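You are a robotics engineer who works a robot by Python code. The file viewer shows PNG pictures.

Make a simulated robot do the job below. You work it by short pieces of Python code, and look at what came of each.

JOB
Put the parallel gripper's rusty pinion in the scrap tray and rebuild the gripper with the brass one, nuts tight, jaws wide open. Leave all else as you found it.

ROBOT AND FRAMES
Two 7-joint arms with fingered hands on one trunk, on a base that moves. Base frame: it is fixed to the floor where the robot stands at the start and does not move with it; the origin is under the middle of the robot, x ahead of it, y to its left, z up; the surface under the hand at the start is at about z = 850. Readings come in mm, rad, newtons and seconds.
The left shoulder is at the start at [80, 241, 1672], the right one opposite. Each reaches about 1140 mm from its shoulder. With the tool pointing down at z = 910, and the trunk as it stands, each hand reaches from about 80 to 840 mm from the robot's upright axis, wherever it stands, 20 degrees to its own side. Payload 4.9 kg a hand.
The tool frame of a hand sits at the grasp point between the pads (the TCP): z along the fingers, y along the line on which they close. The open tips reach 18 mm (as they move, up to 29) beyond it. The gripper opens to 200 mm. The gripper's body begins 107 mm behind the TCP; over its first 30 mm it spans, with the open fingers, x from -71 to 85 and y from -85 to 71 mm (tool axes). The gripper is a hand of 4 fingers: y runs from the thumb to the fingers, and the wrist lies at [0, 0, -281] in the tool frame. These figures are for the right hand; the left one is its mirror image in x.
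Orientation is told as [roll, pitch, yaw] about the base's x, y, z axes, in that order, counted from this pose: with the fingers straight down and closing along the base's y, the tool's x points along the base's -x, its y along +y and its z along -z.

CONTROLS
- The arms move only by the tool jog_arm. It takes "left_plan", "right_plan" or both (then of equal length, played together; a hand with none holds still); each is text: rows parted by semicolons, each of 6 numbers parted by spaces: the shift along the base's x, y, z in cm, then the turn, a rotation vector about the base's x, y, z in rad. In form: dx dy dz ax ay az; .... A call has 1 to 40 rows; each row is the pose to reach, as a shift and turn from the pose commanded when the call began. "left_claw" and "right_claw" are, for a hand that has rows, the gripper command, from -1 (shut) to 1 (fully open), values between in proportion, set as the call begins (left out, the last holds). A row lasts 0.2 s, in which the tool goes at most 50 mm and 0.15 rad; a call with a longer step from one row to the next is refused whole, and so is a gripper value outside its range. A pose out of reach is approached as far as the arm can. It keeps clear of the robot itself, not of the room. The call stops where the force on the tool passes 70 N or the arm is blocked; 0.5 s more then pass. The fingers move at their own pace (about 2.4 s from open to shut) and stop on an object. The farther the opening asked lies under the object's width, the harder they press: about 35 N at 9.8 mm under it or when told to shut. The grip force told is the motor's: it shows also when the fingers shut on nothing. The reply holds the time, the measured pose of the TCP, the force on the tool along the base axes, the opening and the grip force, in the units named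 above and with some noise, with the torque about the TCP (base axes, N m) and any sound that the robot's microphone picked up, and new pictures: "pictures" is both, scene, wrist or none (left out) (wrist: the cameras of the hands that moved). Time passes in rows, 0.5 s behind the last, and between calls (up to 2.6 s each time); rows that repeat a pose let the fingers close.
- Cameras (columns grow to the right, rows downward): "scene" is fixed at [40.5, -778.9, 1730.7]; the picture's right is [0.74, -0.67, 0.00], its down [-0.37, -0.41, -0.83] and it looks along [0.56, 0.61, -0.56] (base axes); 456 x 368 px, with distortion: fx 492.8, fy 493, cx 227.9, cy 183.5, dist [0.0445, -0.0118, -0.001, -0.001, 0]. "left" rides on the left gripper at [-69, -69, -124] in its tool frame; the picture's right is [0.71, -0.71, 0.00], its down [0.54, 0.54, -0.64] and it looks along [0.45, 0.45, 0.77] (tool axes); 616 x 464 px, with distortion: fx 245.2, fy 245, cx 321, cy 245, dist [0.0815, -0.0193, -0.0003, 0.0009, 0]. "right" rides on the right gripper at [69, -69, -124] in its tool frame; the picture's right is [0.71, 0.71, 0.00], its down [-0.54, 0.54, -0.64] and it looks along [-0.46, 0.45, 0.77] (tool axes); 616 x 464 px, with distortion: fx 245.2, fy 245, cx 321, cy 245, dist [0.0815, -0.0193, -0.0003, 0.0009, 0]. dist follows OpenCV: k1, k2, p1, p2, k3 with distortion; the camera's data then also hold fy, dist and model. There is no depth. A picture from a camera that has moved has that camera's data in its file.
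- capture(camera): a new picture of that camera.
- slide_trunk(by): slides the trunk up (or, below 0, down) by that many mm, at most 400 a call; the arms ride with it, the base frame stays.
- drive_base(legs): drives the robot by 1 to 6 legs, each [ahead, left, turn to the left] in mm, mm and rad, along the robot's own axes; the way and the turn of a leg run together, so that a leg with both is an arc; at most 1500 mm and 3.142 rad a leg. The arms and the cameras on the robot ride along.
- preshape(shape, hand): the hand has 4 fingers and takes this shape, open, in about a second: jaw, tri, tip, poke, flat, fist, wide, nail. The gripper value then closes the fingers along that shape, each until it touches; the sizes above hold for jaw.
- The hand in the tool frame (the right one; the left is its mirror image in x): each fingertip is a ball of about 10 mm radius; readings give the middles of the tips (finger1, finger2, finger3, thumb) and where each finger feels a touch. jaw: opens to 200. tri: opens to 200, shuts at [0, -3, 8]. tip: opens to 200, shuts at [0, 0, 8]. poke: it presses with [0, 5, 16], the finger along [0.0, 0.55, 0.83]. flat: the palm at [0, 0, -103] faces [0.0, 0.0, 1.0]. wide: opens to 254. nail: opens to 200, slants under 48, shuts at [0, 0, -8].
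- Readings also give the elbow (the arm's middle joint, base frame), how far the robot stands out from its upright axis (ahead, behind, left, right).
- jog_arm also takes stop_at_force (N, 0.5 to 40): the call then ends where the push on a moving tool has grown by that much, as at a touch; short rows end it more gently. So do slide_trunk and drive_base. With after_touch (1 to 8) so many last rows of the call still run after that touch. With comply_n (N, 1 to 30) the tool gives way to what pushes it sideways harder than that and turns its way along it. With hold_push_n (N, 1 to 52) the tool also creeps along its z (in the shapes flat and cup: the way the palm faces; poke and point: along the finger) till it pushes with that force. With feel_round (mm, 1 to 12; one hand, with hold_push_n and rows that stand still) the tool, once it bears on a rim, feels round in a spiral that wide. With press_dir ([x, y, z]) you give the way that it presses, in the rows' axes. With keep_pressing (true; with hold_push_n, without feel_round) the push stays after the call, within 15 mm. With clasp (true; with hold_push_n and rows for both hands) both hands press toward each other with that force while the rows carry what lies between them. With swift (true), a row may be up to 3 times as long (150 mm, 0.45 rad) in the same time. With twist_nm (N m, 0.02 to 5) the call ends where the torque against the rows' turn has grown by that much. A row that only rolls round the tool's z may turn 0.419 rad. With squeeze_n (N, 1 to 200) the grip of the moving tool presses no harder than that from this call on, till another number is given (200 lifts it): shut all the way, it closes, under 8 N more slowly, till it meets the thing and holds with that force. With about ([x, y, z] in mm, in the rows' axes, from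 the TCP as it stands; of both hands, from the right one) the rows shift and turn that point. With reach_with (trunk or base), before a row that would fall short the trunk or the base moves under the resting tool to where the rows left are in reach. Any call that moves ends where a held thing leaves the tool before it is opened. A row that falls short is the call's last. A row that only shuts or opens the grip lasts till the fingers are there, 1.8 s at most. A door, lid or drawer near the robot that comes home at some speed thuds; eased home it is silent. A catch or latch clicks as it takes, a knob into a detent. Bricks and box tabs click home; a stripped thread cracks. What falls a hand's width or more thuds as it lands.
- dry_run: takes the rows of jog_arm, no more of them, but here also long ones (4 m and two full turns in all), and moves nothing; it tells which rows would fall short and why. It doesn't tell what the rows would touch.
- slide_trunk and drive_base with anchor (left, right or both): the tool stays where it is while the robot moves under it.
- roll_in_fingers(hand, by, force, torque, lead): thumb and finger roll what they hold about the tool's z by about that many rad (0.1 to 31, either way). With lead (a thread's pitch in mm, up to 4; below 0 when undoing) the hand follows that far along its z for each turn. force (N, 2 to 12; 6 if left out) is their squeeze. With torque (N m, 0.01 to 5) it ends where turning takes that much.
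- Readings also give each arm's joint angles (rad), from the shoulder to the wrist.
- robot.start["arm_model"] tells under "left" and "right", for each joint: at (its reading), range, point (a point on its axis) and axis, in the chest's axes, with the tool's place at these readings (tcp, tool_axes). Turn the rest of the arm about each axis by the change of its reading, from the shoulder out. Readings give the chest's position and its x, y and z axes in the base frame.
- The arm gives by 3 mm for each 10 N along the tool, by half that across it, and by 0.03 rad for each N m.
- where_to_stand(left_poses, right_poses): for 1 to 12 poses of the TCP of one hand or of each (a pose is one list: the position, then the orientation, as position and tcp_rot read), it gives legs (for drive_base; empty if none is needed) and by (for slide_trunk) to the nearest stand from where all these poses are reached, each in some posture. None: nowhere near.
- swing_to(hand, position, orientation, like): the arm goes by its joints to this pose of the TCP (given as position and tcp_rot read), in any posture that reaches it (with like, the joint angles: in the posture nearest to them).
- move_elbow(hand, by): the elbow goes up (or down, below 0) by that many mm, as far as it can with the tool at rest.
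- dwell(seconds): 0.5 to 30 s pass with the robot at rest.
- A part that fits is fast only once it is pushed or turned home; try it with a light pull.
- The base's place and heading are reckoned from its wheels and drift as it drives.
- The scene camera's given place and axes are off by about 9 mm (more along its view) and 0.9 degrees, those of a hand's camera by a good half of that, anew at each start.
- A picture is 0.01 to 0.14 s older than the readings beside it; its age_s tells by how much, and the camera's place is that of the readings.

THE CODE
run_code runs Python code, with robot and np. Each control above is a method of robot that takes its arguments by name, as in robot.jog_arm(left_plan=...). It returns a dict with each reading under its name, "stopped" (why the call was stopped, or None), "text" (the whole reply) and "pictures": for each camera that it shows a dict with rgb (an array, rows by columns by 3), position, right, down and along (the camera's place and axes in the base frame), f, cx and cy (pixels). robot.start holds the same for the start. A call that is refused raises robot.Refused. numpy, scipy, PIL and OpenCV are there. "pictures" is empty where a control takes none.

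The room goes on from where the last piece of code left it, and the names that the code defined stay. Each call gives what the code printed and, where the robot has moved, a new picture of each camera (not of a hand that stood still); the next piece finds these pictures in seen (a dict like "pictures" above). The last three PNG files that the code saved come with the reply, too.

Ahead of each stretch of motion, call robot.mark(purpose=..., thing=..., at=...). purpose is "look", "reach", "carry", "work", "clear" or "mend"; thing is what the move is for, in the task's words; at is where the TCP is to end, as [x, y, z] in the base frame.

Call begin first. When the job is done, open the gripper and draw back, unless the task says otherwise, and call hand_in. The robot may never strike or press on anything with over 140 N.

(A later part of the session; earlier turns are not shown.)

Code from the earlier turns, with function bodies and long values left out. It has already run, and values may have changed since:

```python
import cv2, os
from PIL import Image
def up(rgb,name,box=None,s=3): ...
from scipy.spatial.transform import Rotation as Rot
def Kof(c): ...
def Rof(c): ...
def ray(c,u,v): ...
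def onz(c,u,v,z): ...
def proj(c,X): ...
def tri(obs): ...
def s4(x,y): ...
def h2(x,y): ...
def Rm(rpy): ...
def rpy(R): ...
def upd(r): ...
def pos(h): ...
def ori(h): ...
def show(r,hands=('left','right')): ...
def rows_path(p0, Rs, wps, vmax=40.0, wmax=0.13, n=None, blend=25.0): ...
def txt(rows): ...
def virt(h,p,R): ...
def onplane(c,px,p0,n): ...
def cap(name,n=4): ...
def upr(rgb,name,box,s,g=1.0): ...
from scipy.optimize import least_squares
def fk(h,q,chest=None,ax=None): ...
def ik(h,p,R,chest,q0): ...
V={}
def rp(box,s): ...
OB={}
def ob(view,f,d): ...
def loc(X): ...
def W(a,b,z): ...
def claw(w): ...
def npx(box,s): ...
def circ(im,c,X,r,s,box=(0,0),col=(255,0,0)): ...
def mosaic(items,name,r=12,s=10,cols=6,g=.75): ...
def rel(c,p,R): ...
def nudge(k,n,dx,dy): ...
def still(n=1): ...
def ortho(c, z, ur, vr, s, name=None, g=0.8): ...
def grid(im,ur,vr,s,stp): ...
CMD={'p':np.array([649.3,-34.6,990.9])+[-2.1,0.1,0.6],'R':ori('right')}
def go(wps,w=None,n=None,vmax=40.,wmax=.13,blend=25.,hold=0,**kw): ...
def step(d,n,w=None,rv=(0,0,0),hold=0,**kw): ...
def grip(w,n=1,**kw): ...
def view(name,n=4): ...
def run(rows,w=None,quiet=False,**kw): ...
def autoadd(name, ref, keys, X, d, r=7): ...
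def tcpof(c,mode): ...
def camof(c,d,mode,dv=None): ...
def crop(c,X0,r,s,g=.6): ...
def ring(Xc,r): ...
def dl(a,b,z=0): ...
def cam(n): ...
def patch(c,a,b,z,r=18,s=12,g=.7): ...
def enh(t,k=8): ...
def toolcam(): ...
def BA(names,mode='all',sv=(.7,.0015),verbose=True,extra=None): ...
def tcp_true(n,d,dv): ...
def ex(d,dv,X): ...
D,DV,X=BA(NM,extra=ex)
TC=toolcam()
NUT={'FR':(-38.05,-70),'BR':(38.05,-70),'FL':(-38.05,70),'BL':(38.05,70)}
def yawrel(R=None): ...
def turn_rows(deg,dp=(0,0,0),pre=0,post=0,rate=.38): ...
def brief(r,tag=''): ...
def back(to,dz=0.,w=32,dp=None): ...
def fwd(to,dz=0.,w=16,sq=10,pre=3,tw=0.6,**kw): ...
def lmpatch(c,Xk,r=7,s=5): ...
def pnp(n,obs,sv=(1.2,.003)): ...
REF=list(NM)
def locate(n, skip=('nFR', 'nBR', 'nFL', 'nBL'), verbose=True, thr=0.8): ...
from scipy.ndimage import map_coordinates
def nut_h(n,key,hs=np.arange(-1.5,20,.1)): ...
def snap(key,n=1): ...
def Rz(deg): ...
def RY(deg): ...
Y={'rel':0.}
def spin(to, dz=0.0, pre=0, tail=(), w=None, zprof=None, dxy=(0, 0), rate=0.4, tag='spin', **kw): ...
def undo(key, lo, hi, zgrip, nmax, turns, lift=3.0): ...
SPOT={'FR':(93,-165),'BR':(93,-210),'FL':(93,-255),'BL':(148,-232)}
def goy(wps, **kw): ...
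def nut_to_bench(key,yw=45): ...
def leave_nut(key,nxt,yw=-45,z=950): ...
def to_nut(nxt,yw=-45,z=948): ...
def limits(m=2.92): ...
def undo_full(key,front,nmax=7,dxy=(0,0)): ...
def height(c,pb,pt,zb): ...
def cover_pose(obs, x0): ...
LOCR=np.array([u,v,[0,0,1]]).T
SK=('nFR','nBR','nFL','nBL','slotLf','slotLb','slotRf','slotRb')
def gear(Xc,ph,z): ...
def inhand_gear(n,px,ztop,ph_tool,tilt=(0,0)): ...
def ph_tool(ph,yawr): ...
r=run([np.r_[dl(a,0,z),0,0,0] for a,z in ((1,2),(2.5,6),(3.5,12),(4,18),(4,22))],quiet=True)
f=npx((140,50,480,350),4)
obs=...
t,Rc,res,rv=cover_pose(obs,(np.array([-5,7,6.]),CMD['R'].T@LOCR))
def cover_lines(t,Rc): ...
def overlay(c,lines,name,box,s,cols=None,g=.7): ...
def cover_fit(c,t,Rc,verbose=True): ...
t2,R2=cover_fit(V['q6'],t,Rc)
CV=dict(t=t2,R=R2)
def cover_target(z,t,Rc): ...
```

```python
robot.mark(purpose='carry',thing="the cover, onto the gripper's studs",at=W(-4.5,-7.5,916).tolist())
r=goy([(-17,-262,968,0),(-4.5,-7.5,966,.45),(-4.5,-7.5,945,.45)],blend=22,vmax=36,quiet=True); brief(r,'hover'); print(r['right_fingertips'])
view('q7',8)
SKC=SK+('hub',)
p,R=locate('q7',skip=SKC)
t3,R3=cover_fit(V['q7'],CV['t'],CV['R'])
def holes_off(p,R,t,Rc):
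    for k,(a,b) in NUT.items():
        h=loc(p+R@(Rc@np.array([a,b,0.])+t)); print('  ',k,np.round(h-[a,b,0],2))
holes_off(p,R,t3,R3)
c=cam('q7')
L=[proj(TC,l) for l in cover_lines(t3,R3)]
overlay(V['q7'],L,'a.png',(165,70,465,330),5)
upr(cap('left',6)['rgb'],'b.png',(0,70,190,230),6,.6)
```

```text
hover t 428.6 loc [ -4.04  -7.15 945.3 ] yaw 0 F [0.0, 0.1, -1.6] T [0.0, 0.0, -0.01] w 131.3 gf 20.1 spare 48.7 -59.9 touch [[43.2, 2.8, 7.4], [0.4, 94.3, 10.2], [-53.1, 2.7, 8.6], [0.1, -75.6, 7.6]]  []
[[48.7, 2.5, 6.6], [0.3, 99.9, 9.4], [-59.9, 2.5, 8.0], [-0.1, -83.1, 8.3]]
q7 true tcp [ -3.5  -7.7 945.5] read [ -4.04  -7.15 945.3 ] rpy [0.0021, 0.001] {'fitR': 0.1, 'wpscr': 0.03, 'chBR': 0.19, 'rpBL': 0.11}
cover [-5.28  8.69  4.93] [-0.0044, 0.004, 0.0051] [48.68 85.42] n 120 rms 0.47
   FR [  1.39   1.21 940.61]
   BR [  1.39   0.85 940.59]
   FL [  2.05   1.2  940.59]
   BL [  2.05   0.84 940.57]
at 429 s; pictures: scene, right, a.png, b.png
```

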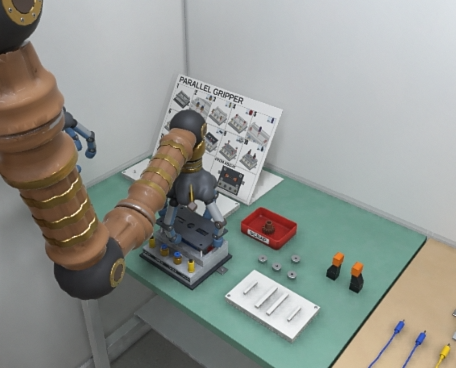

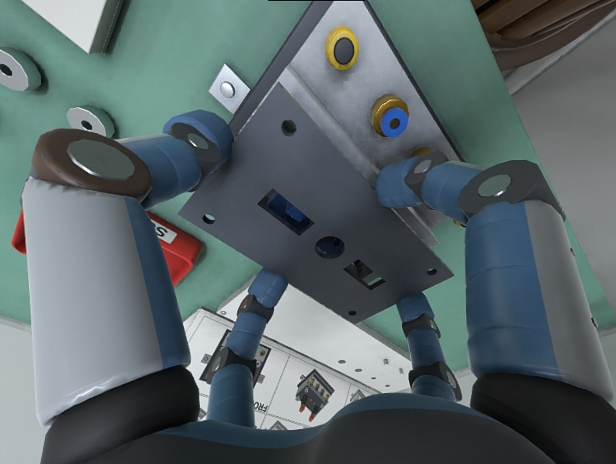

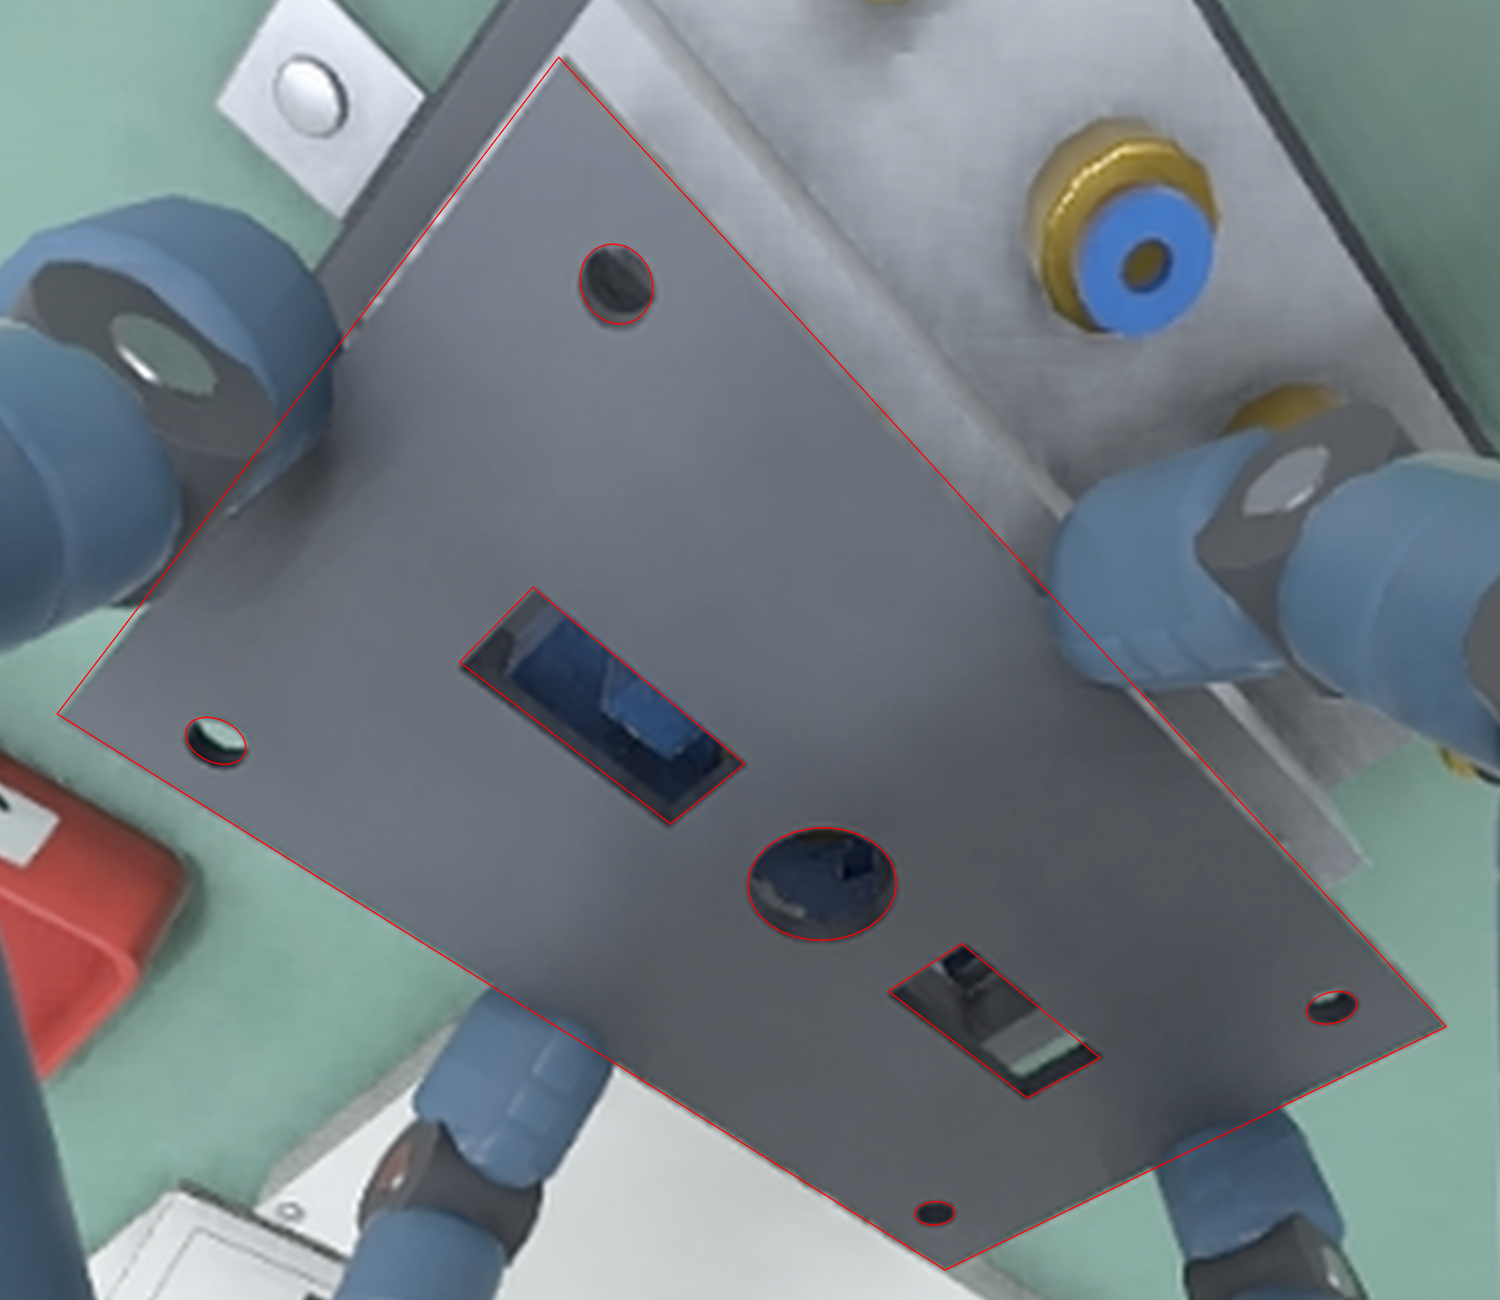

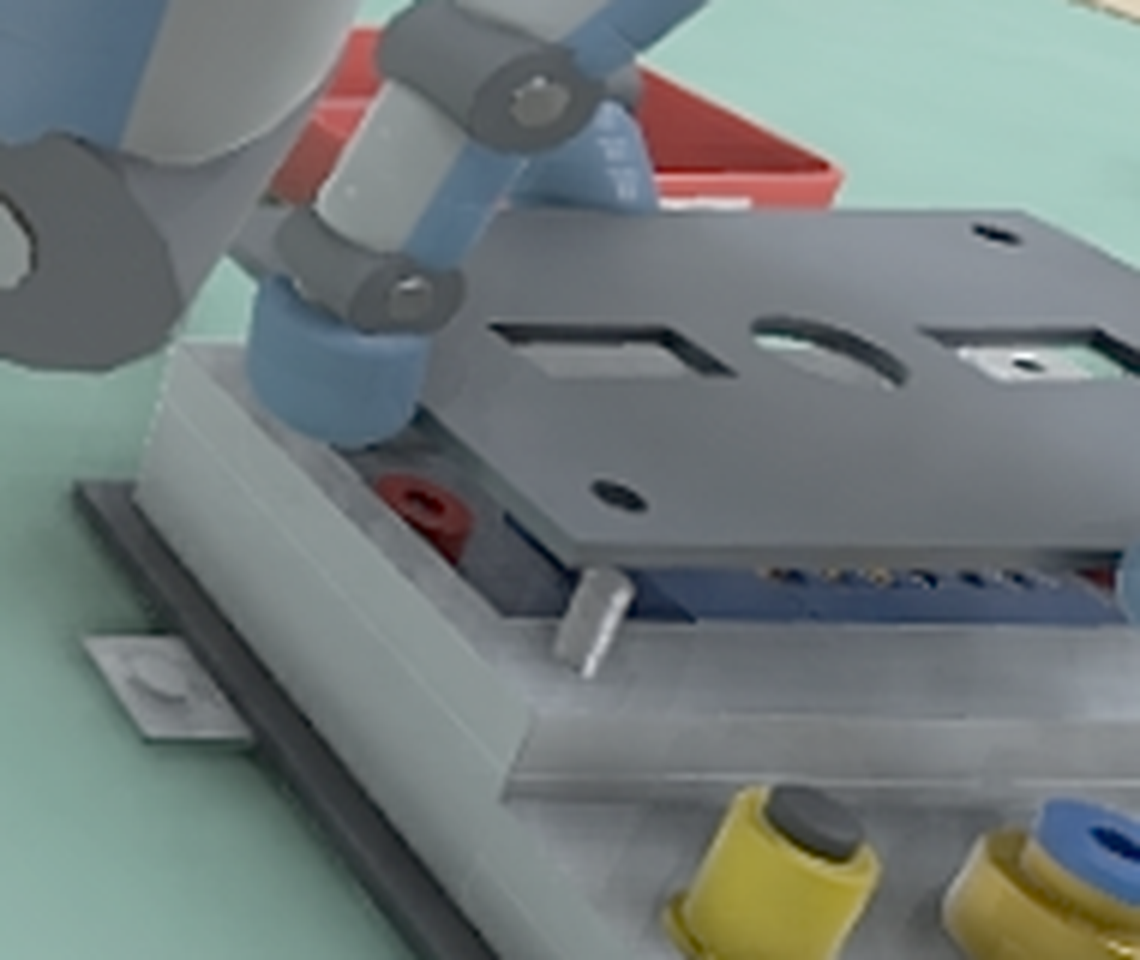

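```python
def fix_lines():
    L=[]
    L.append([W(-48,-85,906.5),W(48,-85,906.5),W(48,85,906.5),W(-48,85,906.5)])
    for k in ('fitR','fitL'): L.append(ring(X[k],6.5))
    for k in ('silR','silL'): L.append(ring(X[k],4.5))
    L.append(ring(X['tabR'],4.5))
    for a,b in NUT.values(): L.append(ring(W(a,b,925.5),3))
    for b in (-30.2,28.9): L.append([W(-6,b-6,931.5),W(6,b-6,931.5),W(6,b+6,931.5),W(-6,b+6,931.5)])
    return L
c=cam('q7')
overlay(V['q7'],[proj(c,l) for l in fix_lines()],'a.png',(200,10,470,300),5)
print([ (k,list(OB[k].keys())) for k in ('silR','tabR','fitR')], REF)
```

```text
[('silR', ['a1', 'a2', 'a3', 'a5', 'a4', 'e1', 'e3', 'e2']), ('tabR', ['a1', 'e1', 'e3']), ('fitR', ['a1', 'a2', 'a3', 'a5', 'a4', 'e1', 'e2'])] ['a1', 'a2', 'a3', 'a4', 'a5', 'c1', 'e1', 'e2', 'e3']
at 429 s; pictures: a.png
```

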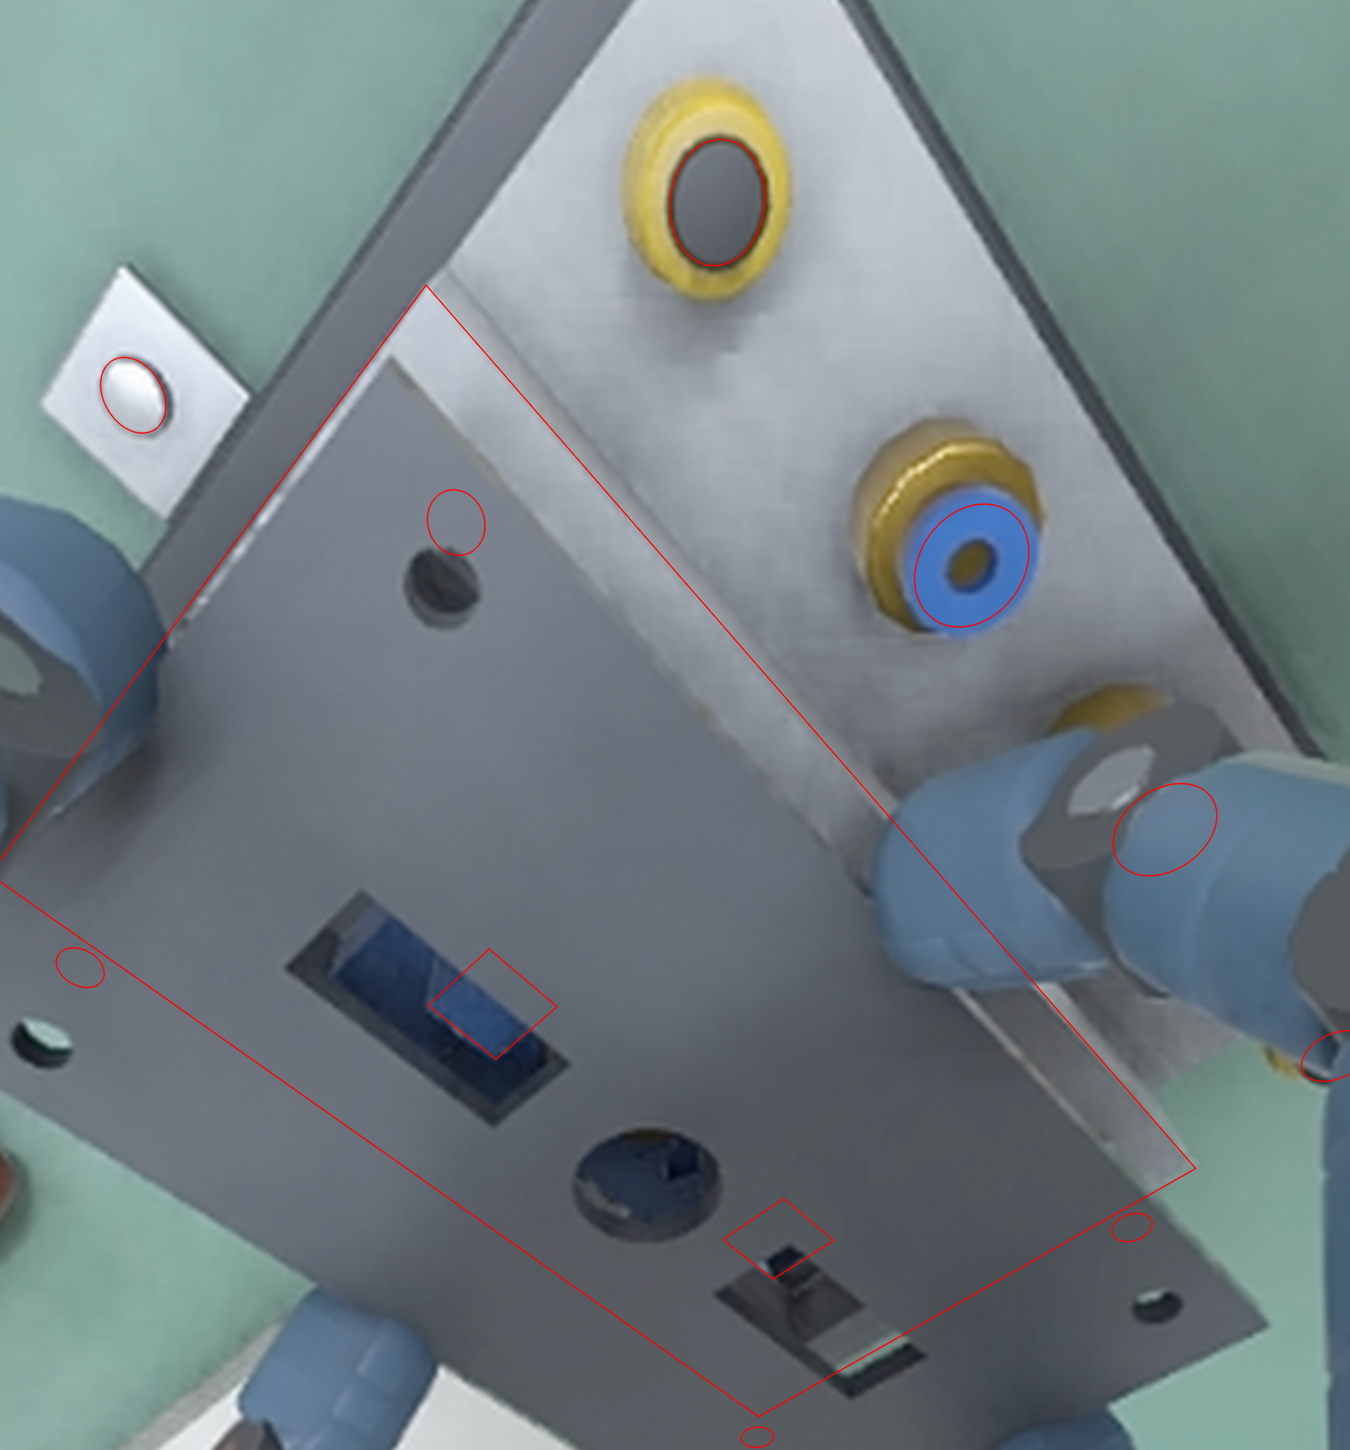

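```python
rows=[np.r_[dl(-1.7*t,-1.0*t,z),0,0,.0047*t] for t,z in ((.7,-1),(1,-3),(1,-5.5),(1,-7.5),(1,-9))]
r=run(rows,stop_at_force=3,quiet=True); brief(r,'lower'); print(r['right_fingertips'])
Y['rel']+=.27
view('q8',8)
p,R=locate('q8',skip=SKC)
t4,R4=cover_fit(V['q8'],t3,R3)
holes_off(p,R,t4,R4)
c=cam('q8')
L=[proj(TC,l) for l in cover_lines(t4,R4)]; L2=[proj(c,l) for l in fix_lines()]
overlay(V['q8'],L+L2,'a.png',(165,10,465,330),5,cols=[(255,0,0)]*len(L)+[(0,255,0)]*len(L2))
upr(cap('left',6)['rgb'],'b.png',(0,70,190,230),6,.6)
```

```text
lower t 430.1 loc [ -5.1  -10.23 936.3 ] yaw 1 F [0.1, 0.3, -1.8] T [-0.04, 0.04, 0.02] w 131.2 gf 20.2 spare 49.1 -60.5 touch [[43.0, 4.1, 6.7], [0.7, 94.4, 8.5], [-53.2, 4.4, 8.1], [-0.3, -75.7, 7.7]]  []
[[49.1, 3.9, 6.3], [-0.1, 101.1, 9.1], [-60.5, 3.4, 7.8], [0.2, -82.2, 8.4]]
q8 true tcp [ -5.1 -10.  936.5] read [ -5.1  -10.23 936.3 ] rpy [0.0008, 0.003] {'fitR': 0.07, 'wpscr': 0.13, 'chBR': 0.3, 'rpBL': 0.09}
cover [-5.47  9.43  4.71] [0.0024, 0.0021, -0.0015] [48.12 84.98] n 116 rms 0.28
   FR [  0.59  -0.73 932.26]
   BR [  0.59  -0.3  931.94]
   FL [ -0.21  -0.74 931.71]
   BL [ -0.21  -0.3  931.38]
at 430 s; pictures: scene, right, a.png, b.png
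```

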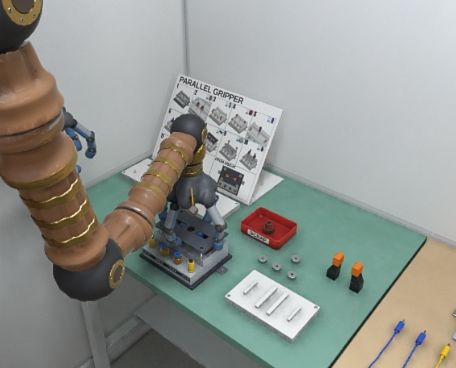

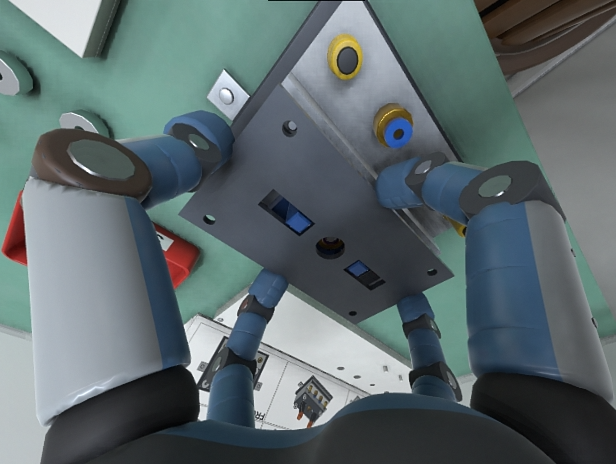

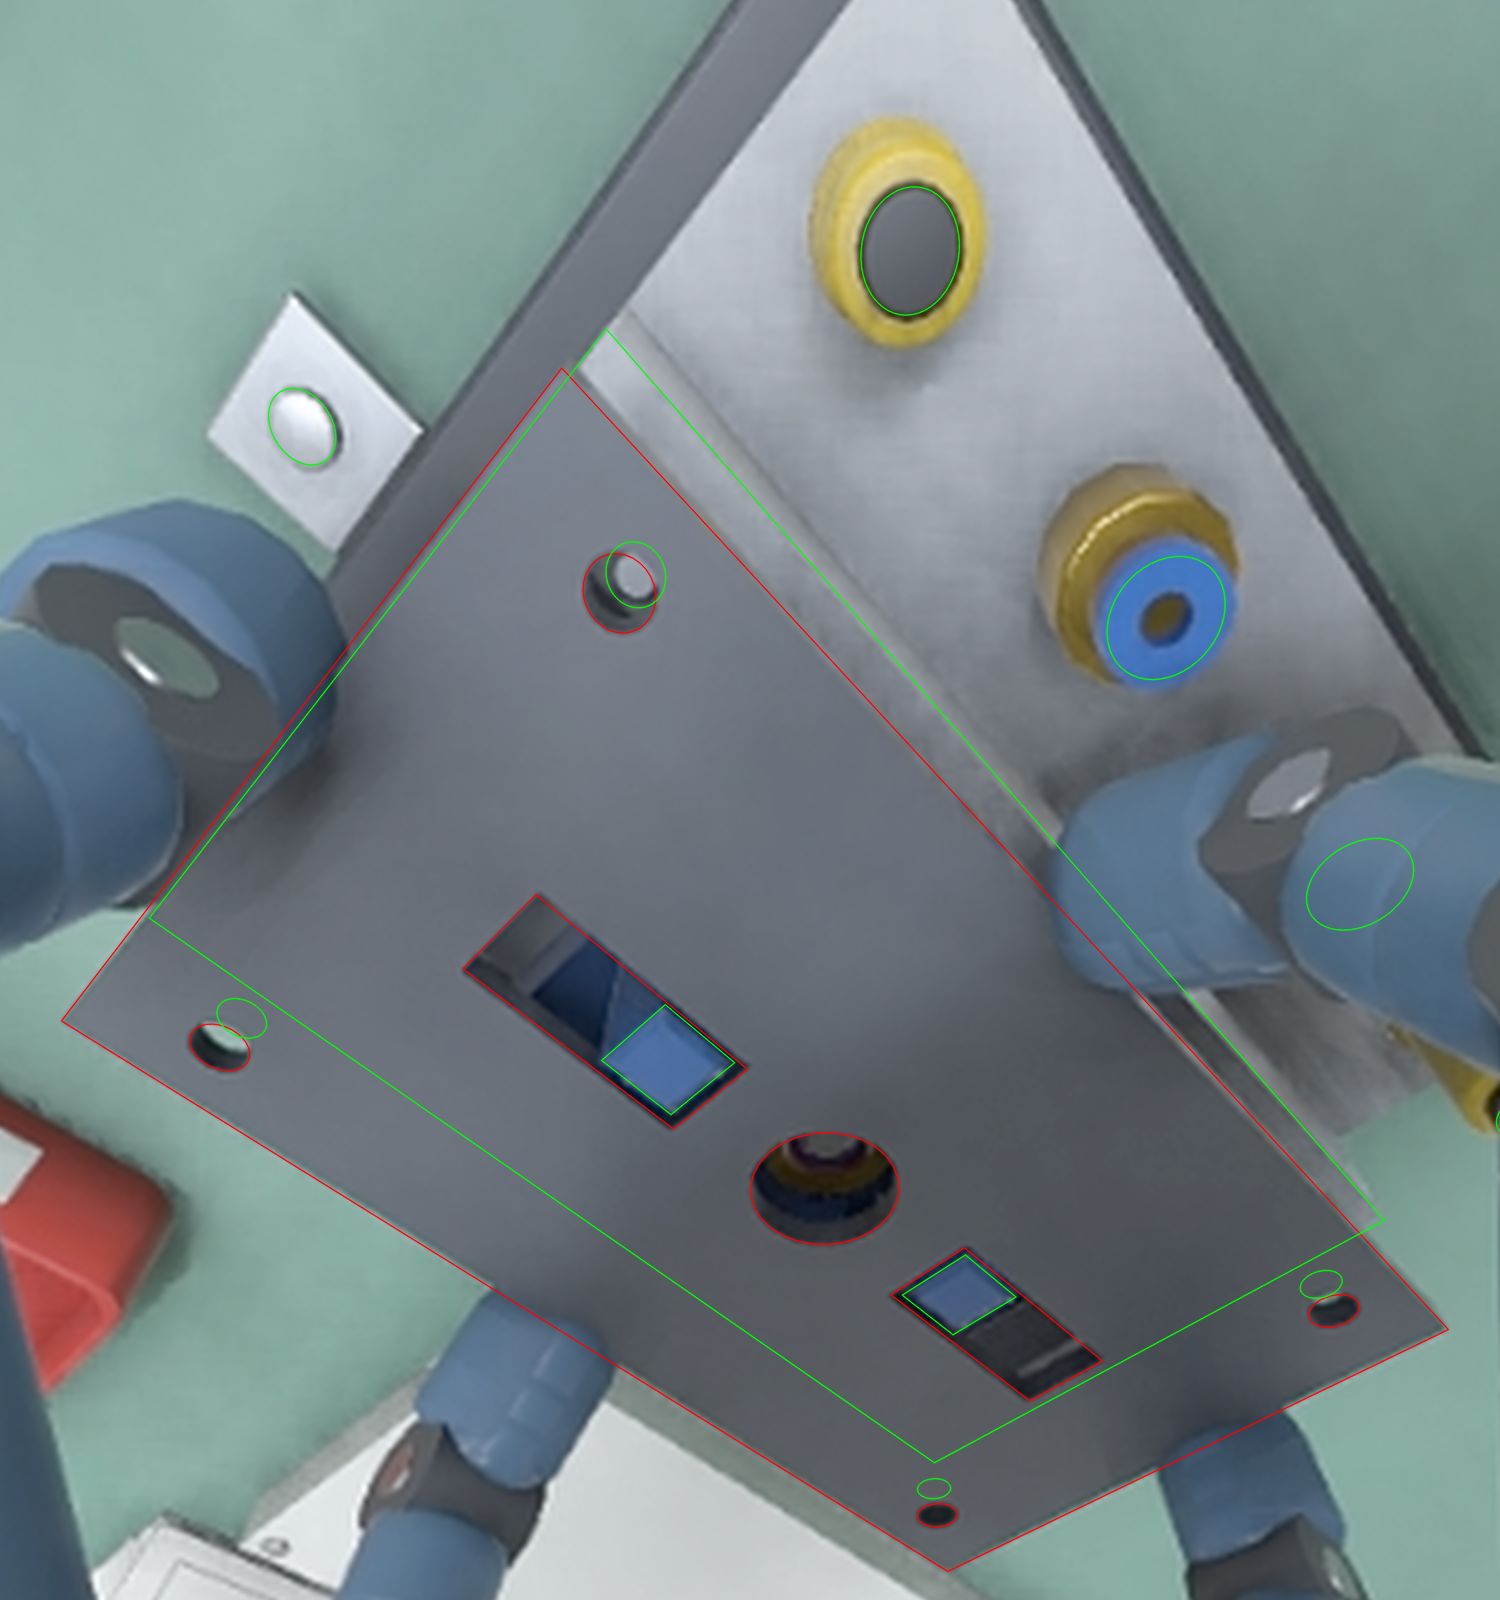

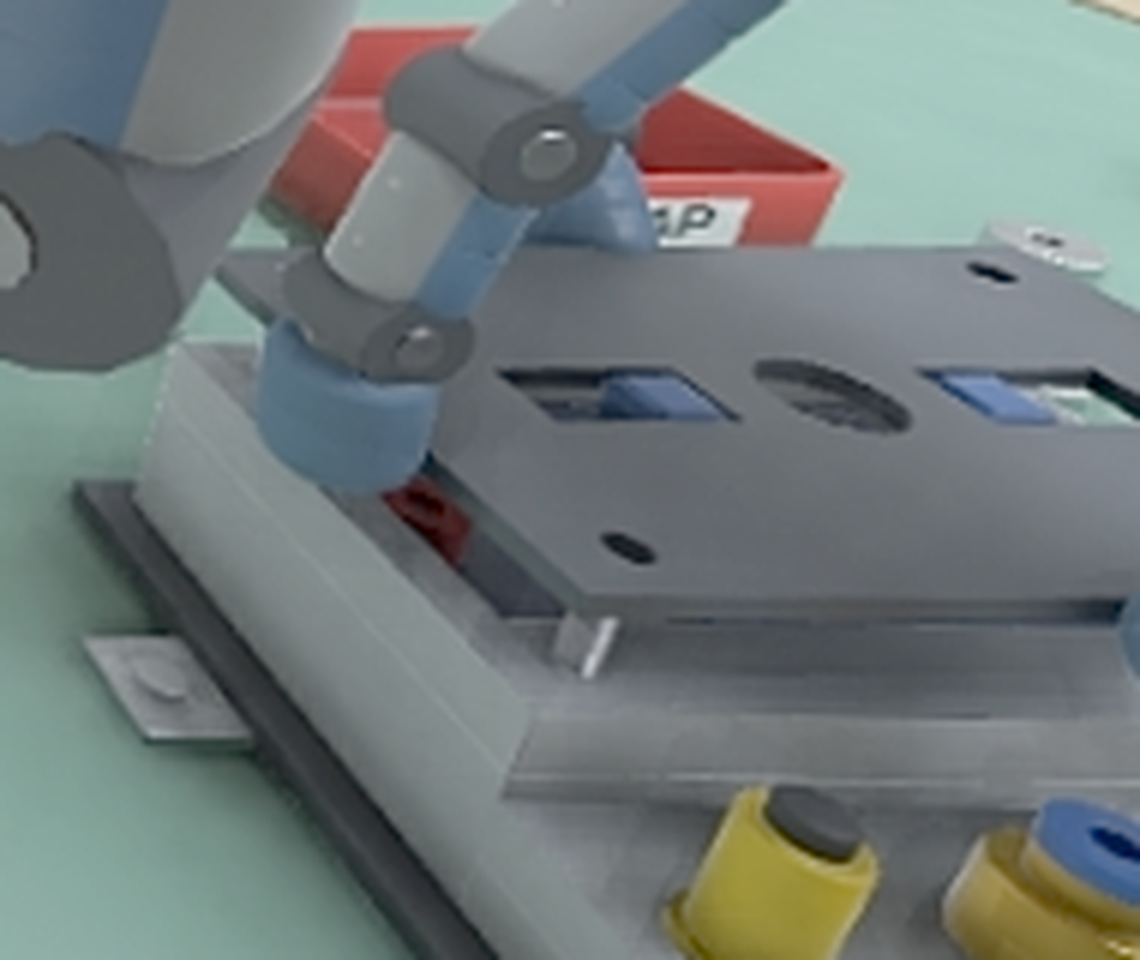

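```python
rows=[np.r_[dl(-.1*t,.1*t,z),0,0,-.004*t] for t,z in ((1,-1.5),(1,-3.5),(1,-6),(1,-9),(1,-12),(1,-15),(1,-18),(1,-20),(1,-21.5),(1,-23),(1,-24))]
r=run(rows,stop_at_force=5,quiet=True); brief(r,'seat'); print(r['right_fingertips'],loc(CMD['p']))
view('q9',8)
p,R=locate('q9',skip=SKC)
t5,R5=cover_fit(V['q9'],t4,R4)
holes_off(p,R,t5,R5)
c=cam('q9')
L=[proj(TC,l) for l in cover_lines(t5,R5)]; L2=[proj(c,l) for l in fix_lines()]
overlay(V['q9'],L+L2,'a.png',(165,10,465,330),5,cols=[(255,0,0)]*len(L)+[(0,255,0)]*len(L2))
upr(cap('left',6)['rgb'],'b.png',(0,70,190,230),6,.6)
```

```text
seat t 433.0 loc [ -4.59  -9.49 915.  ] yaw 0 F [0.5, 0.5, 0.2] T [0.12, -0.02, 0.02] w 130.7 gf 19.9 spare 49.8 -59.8 touch [[42.4, 5.0, 6.8], [-0.1, 95.3, 9.0], [-53.6, 5.0, 7.2], [-0.4, -74.7, 7.3]] STOP stopped in row 11 (right hand): the force on the tool changed by as mu []
[[49.8, 4.7, 7.0], [0.4, 101.9, 8.4], [-59.8, 5.3, 7.0], [0.2, -82.2, 8.4]] [ -6.3   -8.4  914.97]
q9 true tcp [ -5.2  -9.9 914.6] read [ -4.59  -9.49 915.  ] rpy [0.004, 0.0035] {'fitR': 0.02, 'wpscr': 0.22, 'chBR': 0.19, 'rpBL': 0.03}
cover [-5.19  9.59  4.46] [-0.0052, -0.0011, -0.0033] [48.7  84.83] n 110 rms 0.50
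   FR [ -0.13  -0.21 910.02]
   BR [ -0.13  -0.24 909.74]
   FL [ -0.06  -0.21 910.65]
   BL [ -0.06  -0.24 910.37]
at 433 s; pictures: scene, right, a.png, b.png
```

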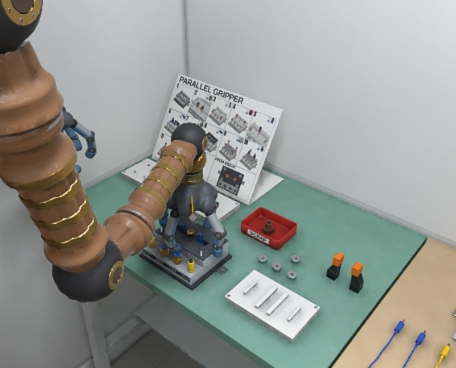

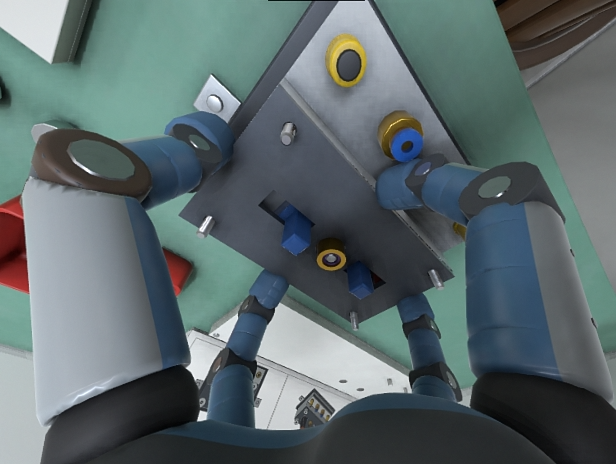

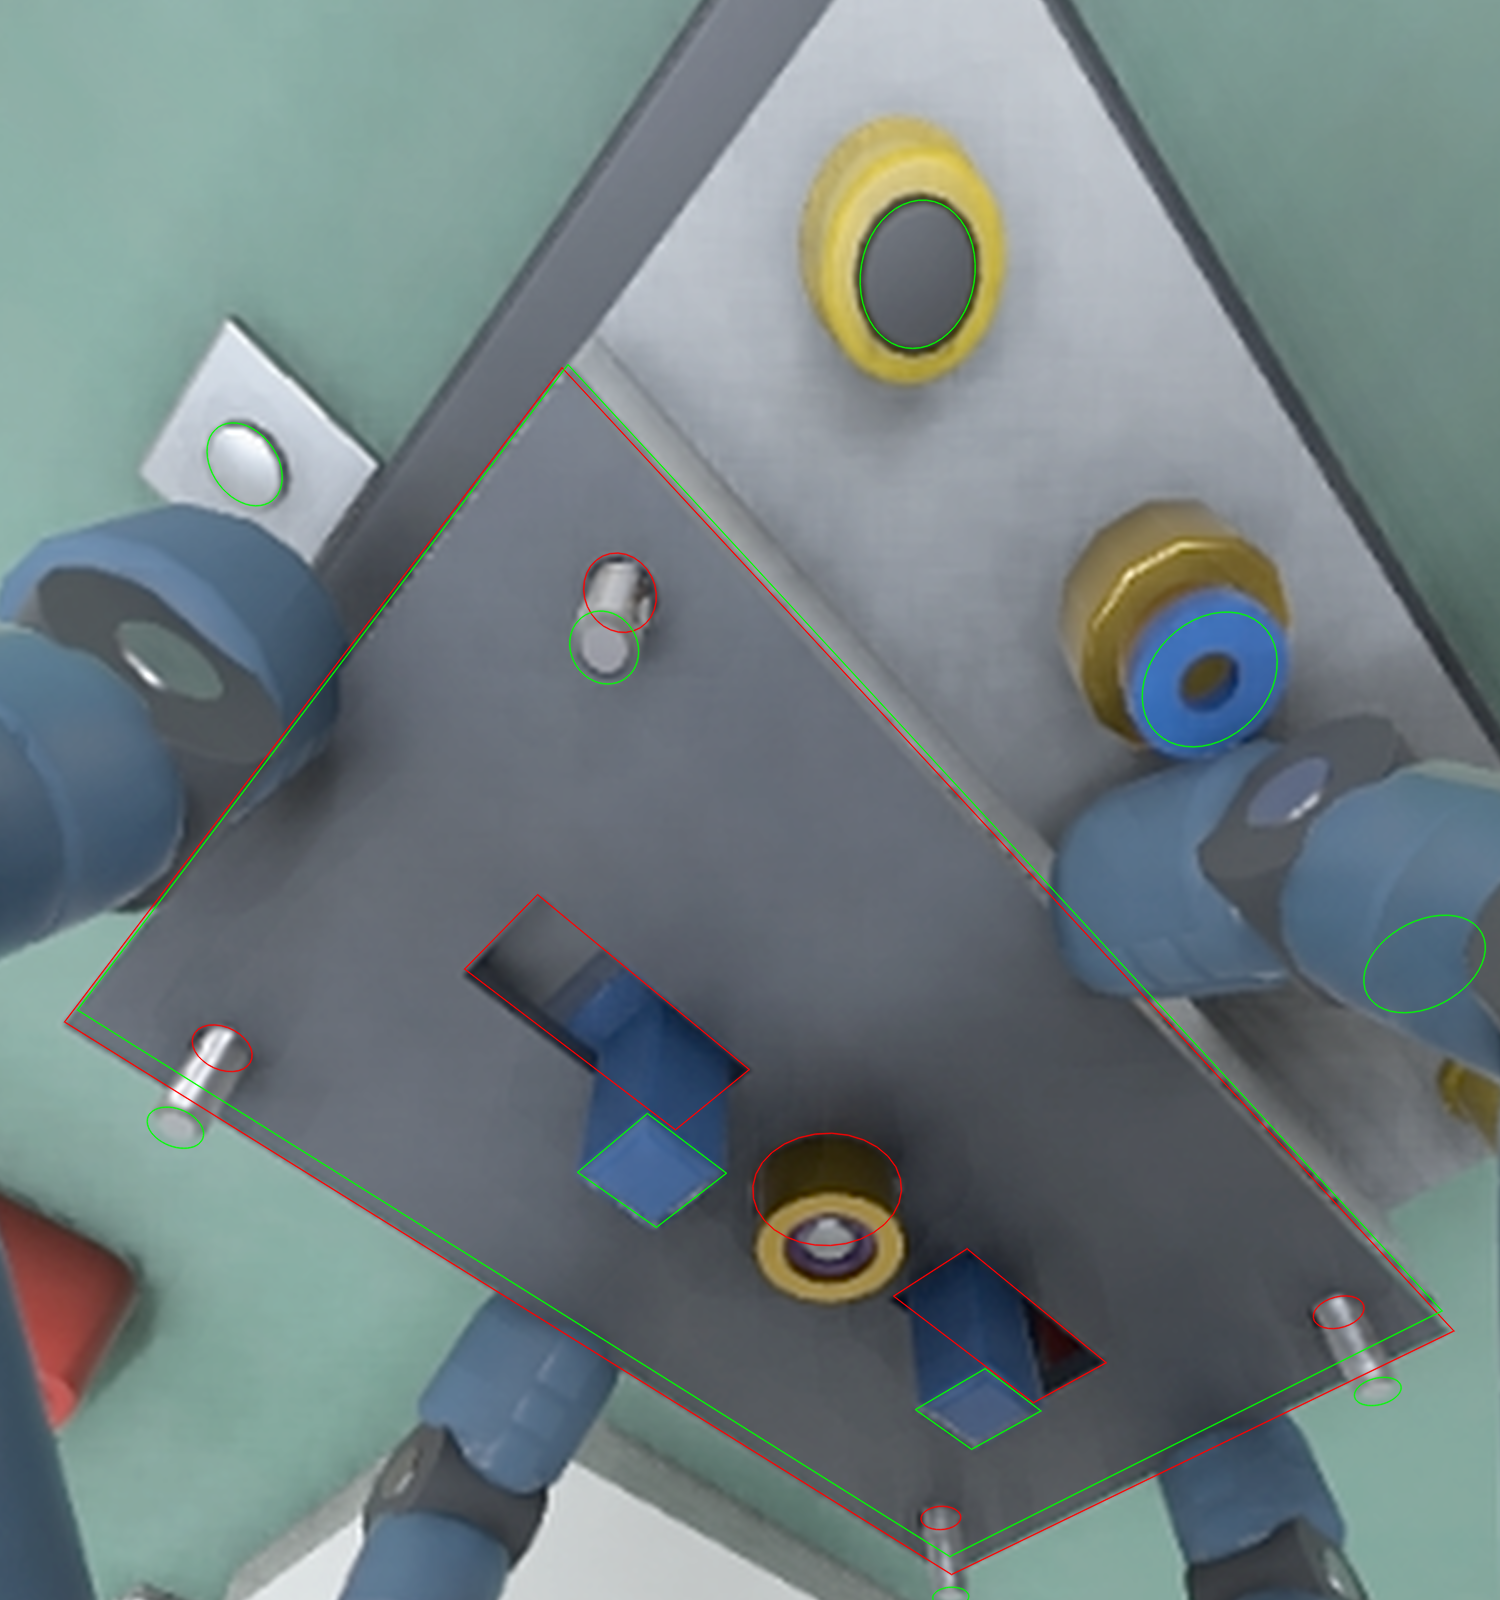

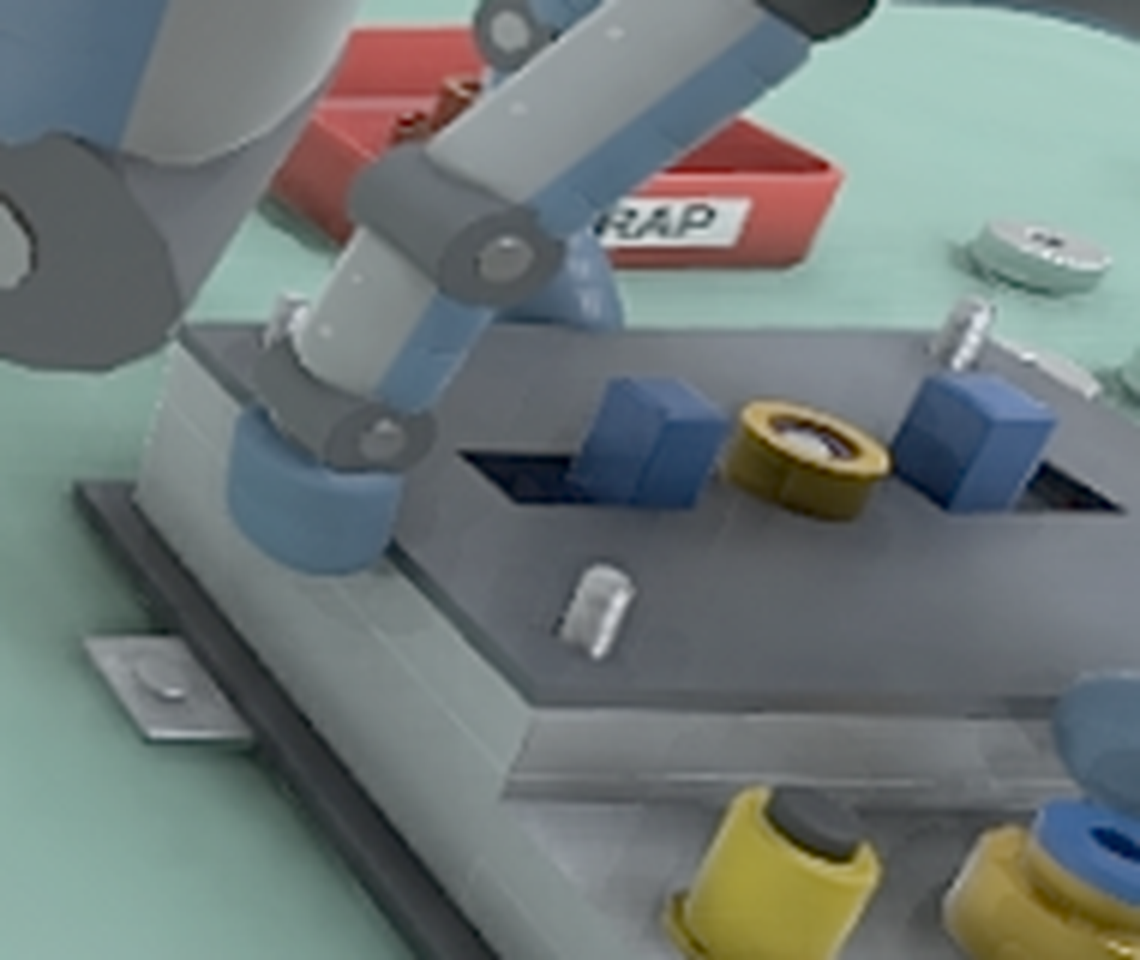

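```python
robot.mark(purpose='clear',thing="the cover",at=W(-1,0,960).tolist())
rows=[np.r_[dl(a,b,z),0,0,0] for a,b,z in ((2,3.5,0),(4,7,.3),(5,8.6,1.5),(5,8.6,7),(5,8.6,22),(5,8.6,42))]
r=run(rows,w=192,quiet=True); brief(r,'up')
view('r1',4)
def find_nut(c,a,b,z=864.,rad=12.,rng=5.):
    g=cv2.GaussianBlur(c['rgb'].astype(np.float32),(0,0),.6)[...,0]
    ang=np.radians(np.arange(0,360,7.5)); e=np.c_[np.cos(ang),np.sin(ang),0*ang]
    def sc(x):
        P0=W(x[0],x[1],z); s=lambda r_:map_coordinates(g,proj(c,P0+e*r_).T[::-1],order=1)
        return np.mean(np.clip(s(rad-.9)-s(rad+.5),-10,45))+.5*np.mean(np.clip(s(4.2)-s(2.2),-10,80))
    best=max(((sc((x,y)),x,y) for x in np.arange(a-rng,a+rng+.1,.5) for y in np.arange(b-rng,b+rng+.1,.5)))
    best=max(((sc((x,y)),x,y) for x in np.arange(best[1]-.5,best[1]+.51,.1) for y in np.arange(best[2]-.5,best[2]+.51,.1)))
    return np.round(best[1:],2),round(best[0])
NP={}
for k in SPOT:
    NP[k],s_=find_nut(cam('q3'),*SPOT[k]); print(k,NP[k],s_)
a,b=NP['FR']
robot.mark(purpose='reach',thing="the first nut",at=W(a,b,868).tolist())
if not r['stopped']:
    r=goy([(2,-8,975,4),(a-10,b+15,968,45),(a,b,935,45),(a,b,893,45)],w=40,blend=22,vmax=34,wmax=.13,quiet=True); brief(r,'over')
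view('r2',6)
locate('r1',skip=SKC); locate('r2',skip=SKC)
c=cam('r2'); print(find_nut(c,a,b))
up(V['r1']['rgb'],'a.png',(150,30,480,330),4)
up(V['r2']['rgb'],'b.png',(0,0,616,464),2)
```

```text
up t 434.7 loc [  0.32  -0.81 956.9 ] yaw 0 F [-0.3, 0.1, 0.3] T [0.0, 0.01, -0.02] w 194.1 gf 0.0 spare 105.7 -105.5 touch None  []
FR [  92.8 -164.8] 48
BR [  92.3 -209.7] 63
FL [  92.9 -254.9] 73
BL [ 147.9 -230.6] 52
over t 437.4 loc [  92.44 -166.88  891.9 ] yaw 45 F [-0.3, -0.1, -0.3] T [-0.01, -0.01, 0.0] w 47.2 gf 3.8 spare 28.4 -28.0 touch None  []
r1 true tcp [ -0.5  -2.  956.3] read [  0.32  -0.81 956.9 ] rpy [0.0046, 0.0004] {'fitL': 0.16, 'fitR': 0.08, 'wpFR': 0.29, 'silL': 1.25, 'stepFL': 0.45, 'chBR': 0.1, 'rpBL': 0.06}
few landmarks ['wpFR']
r2 true tcp [  92.4 -166.6  892.4] read [  92.44 -166.88  891.9 ] rpy [0.0034, 0.0066] 
(array([  92.1, -164. ]), 72)
at 438 s; pictures: scene, right, a.png, b.png
```

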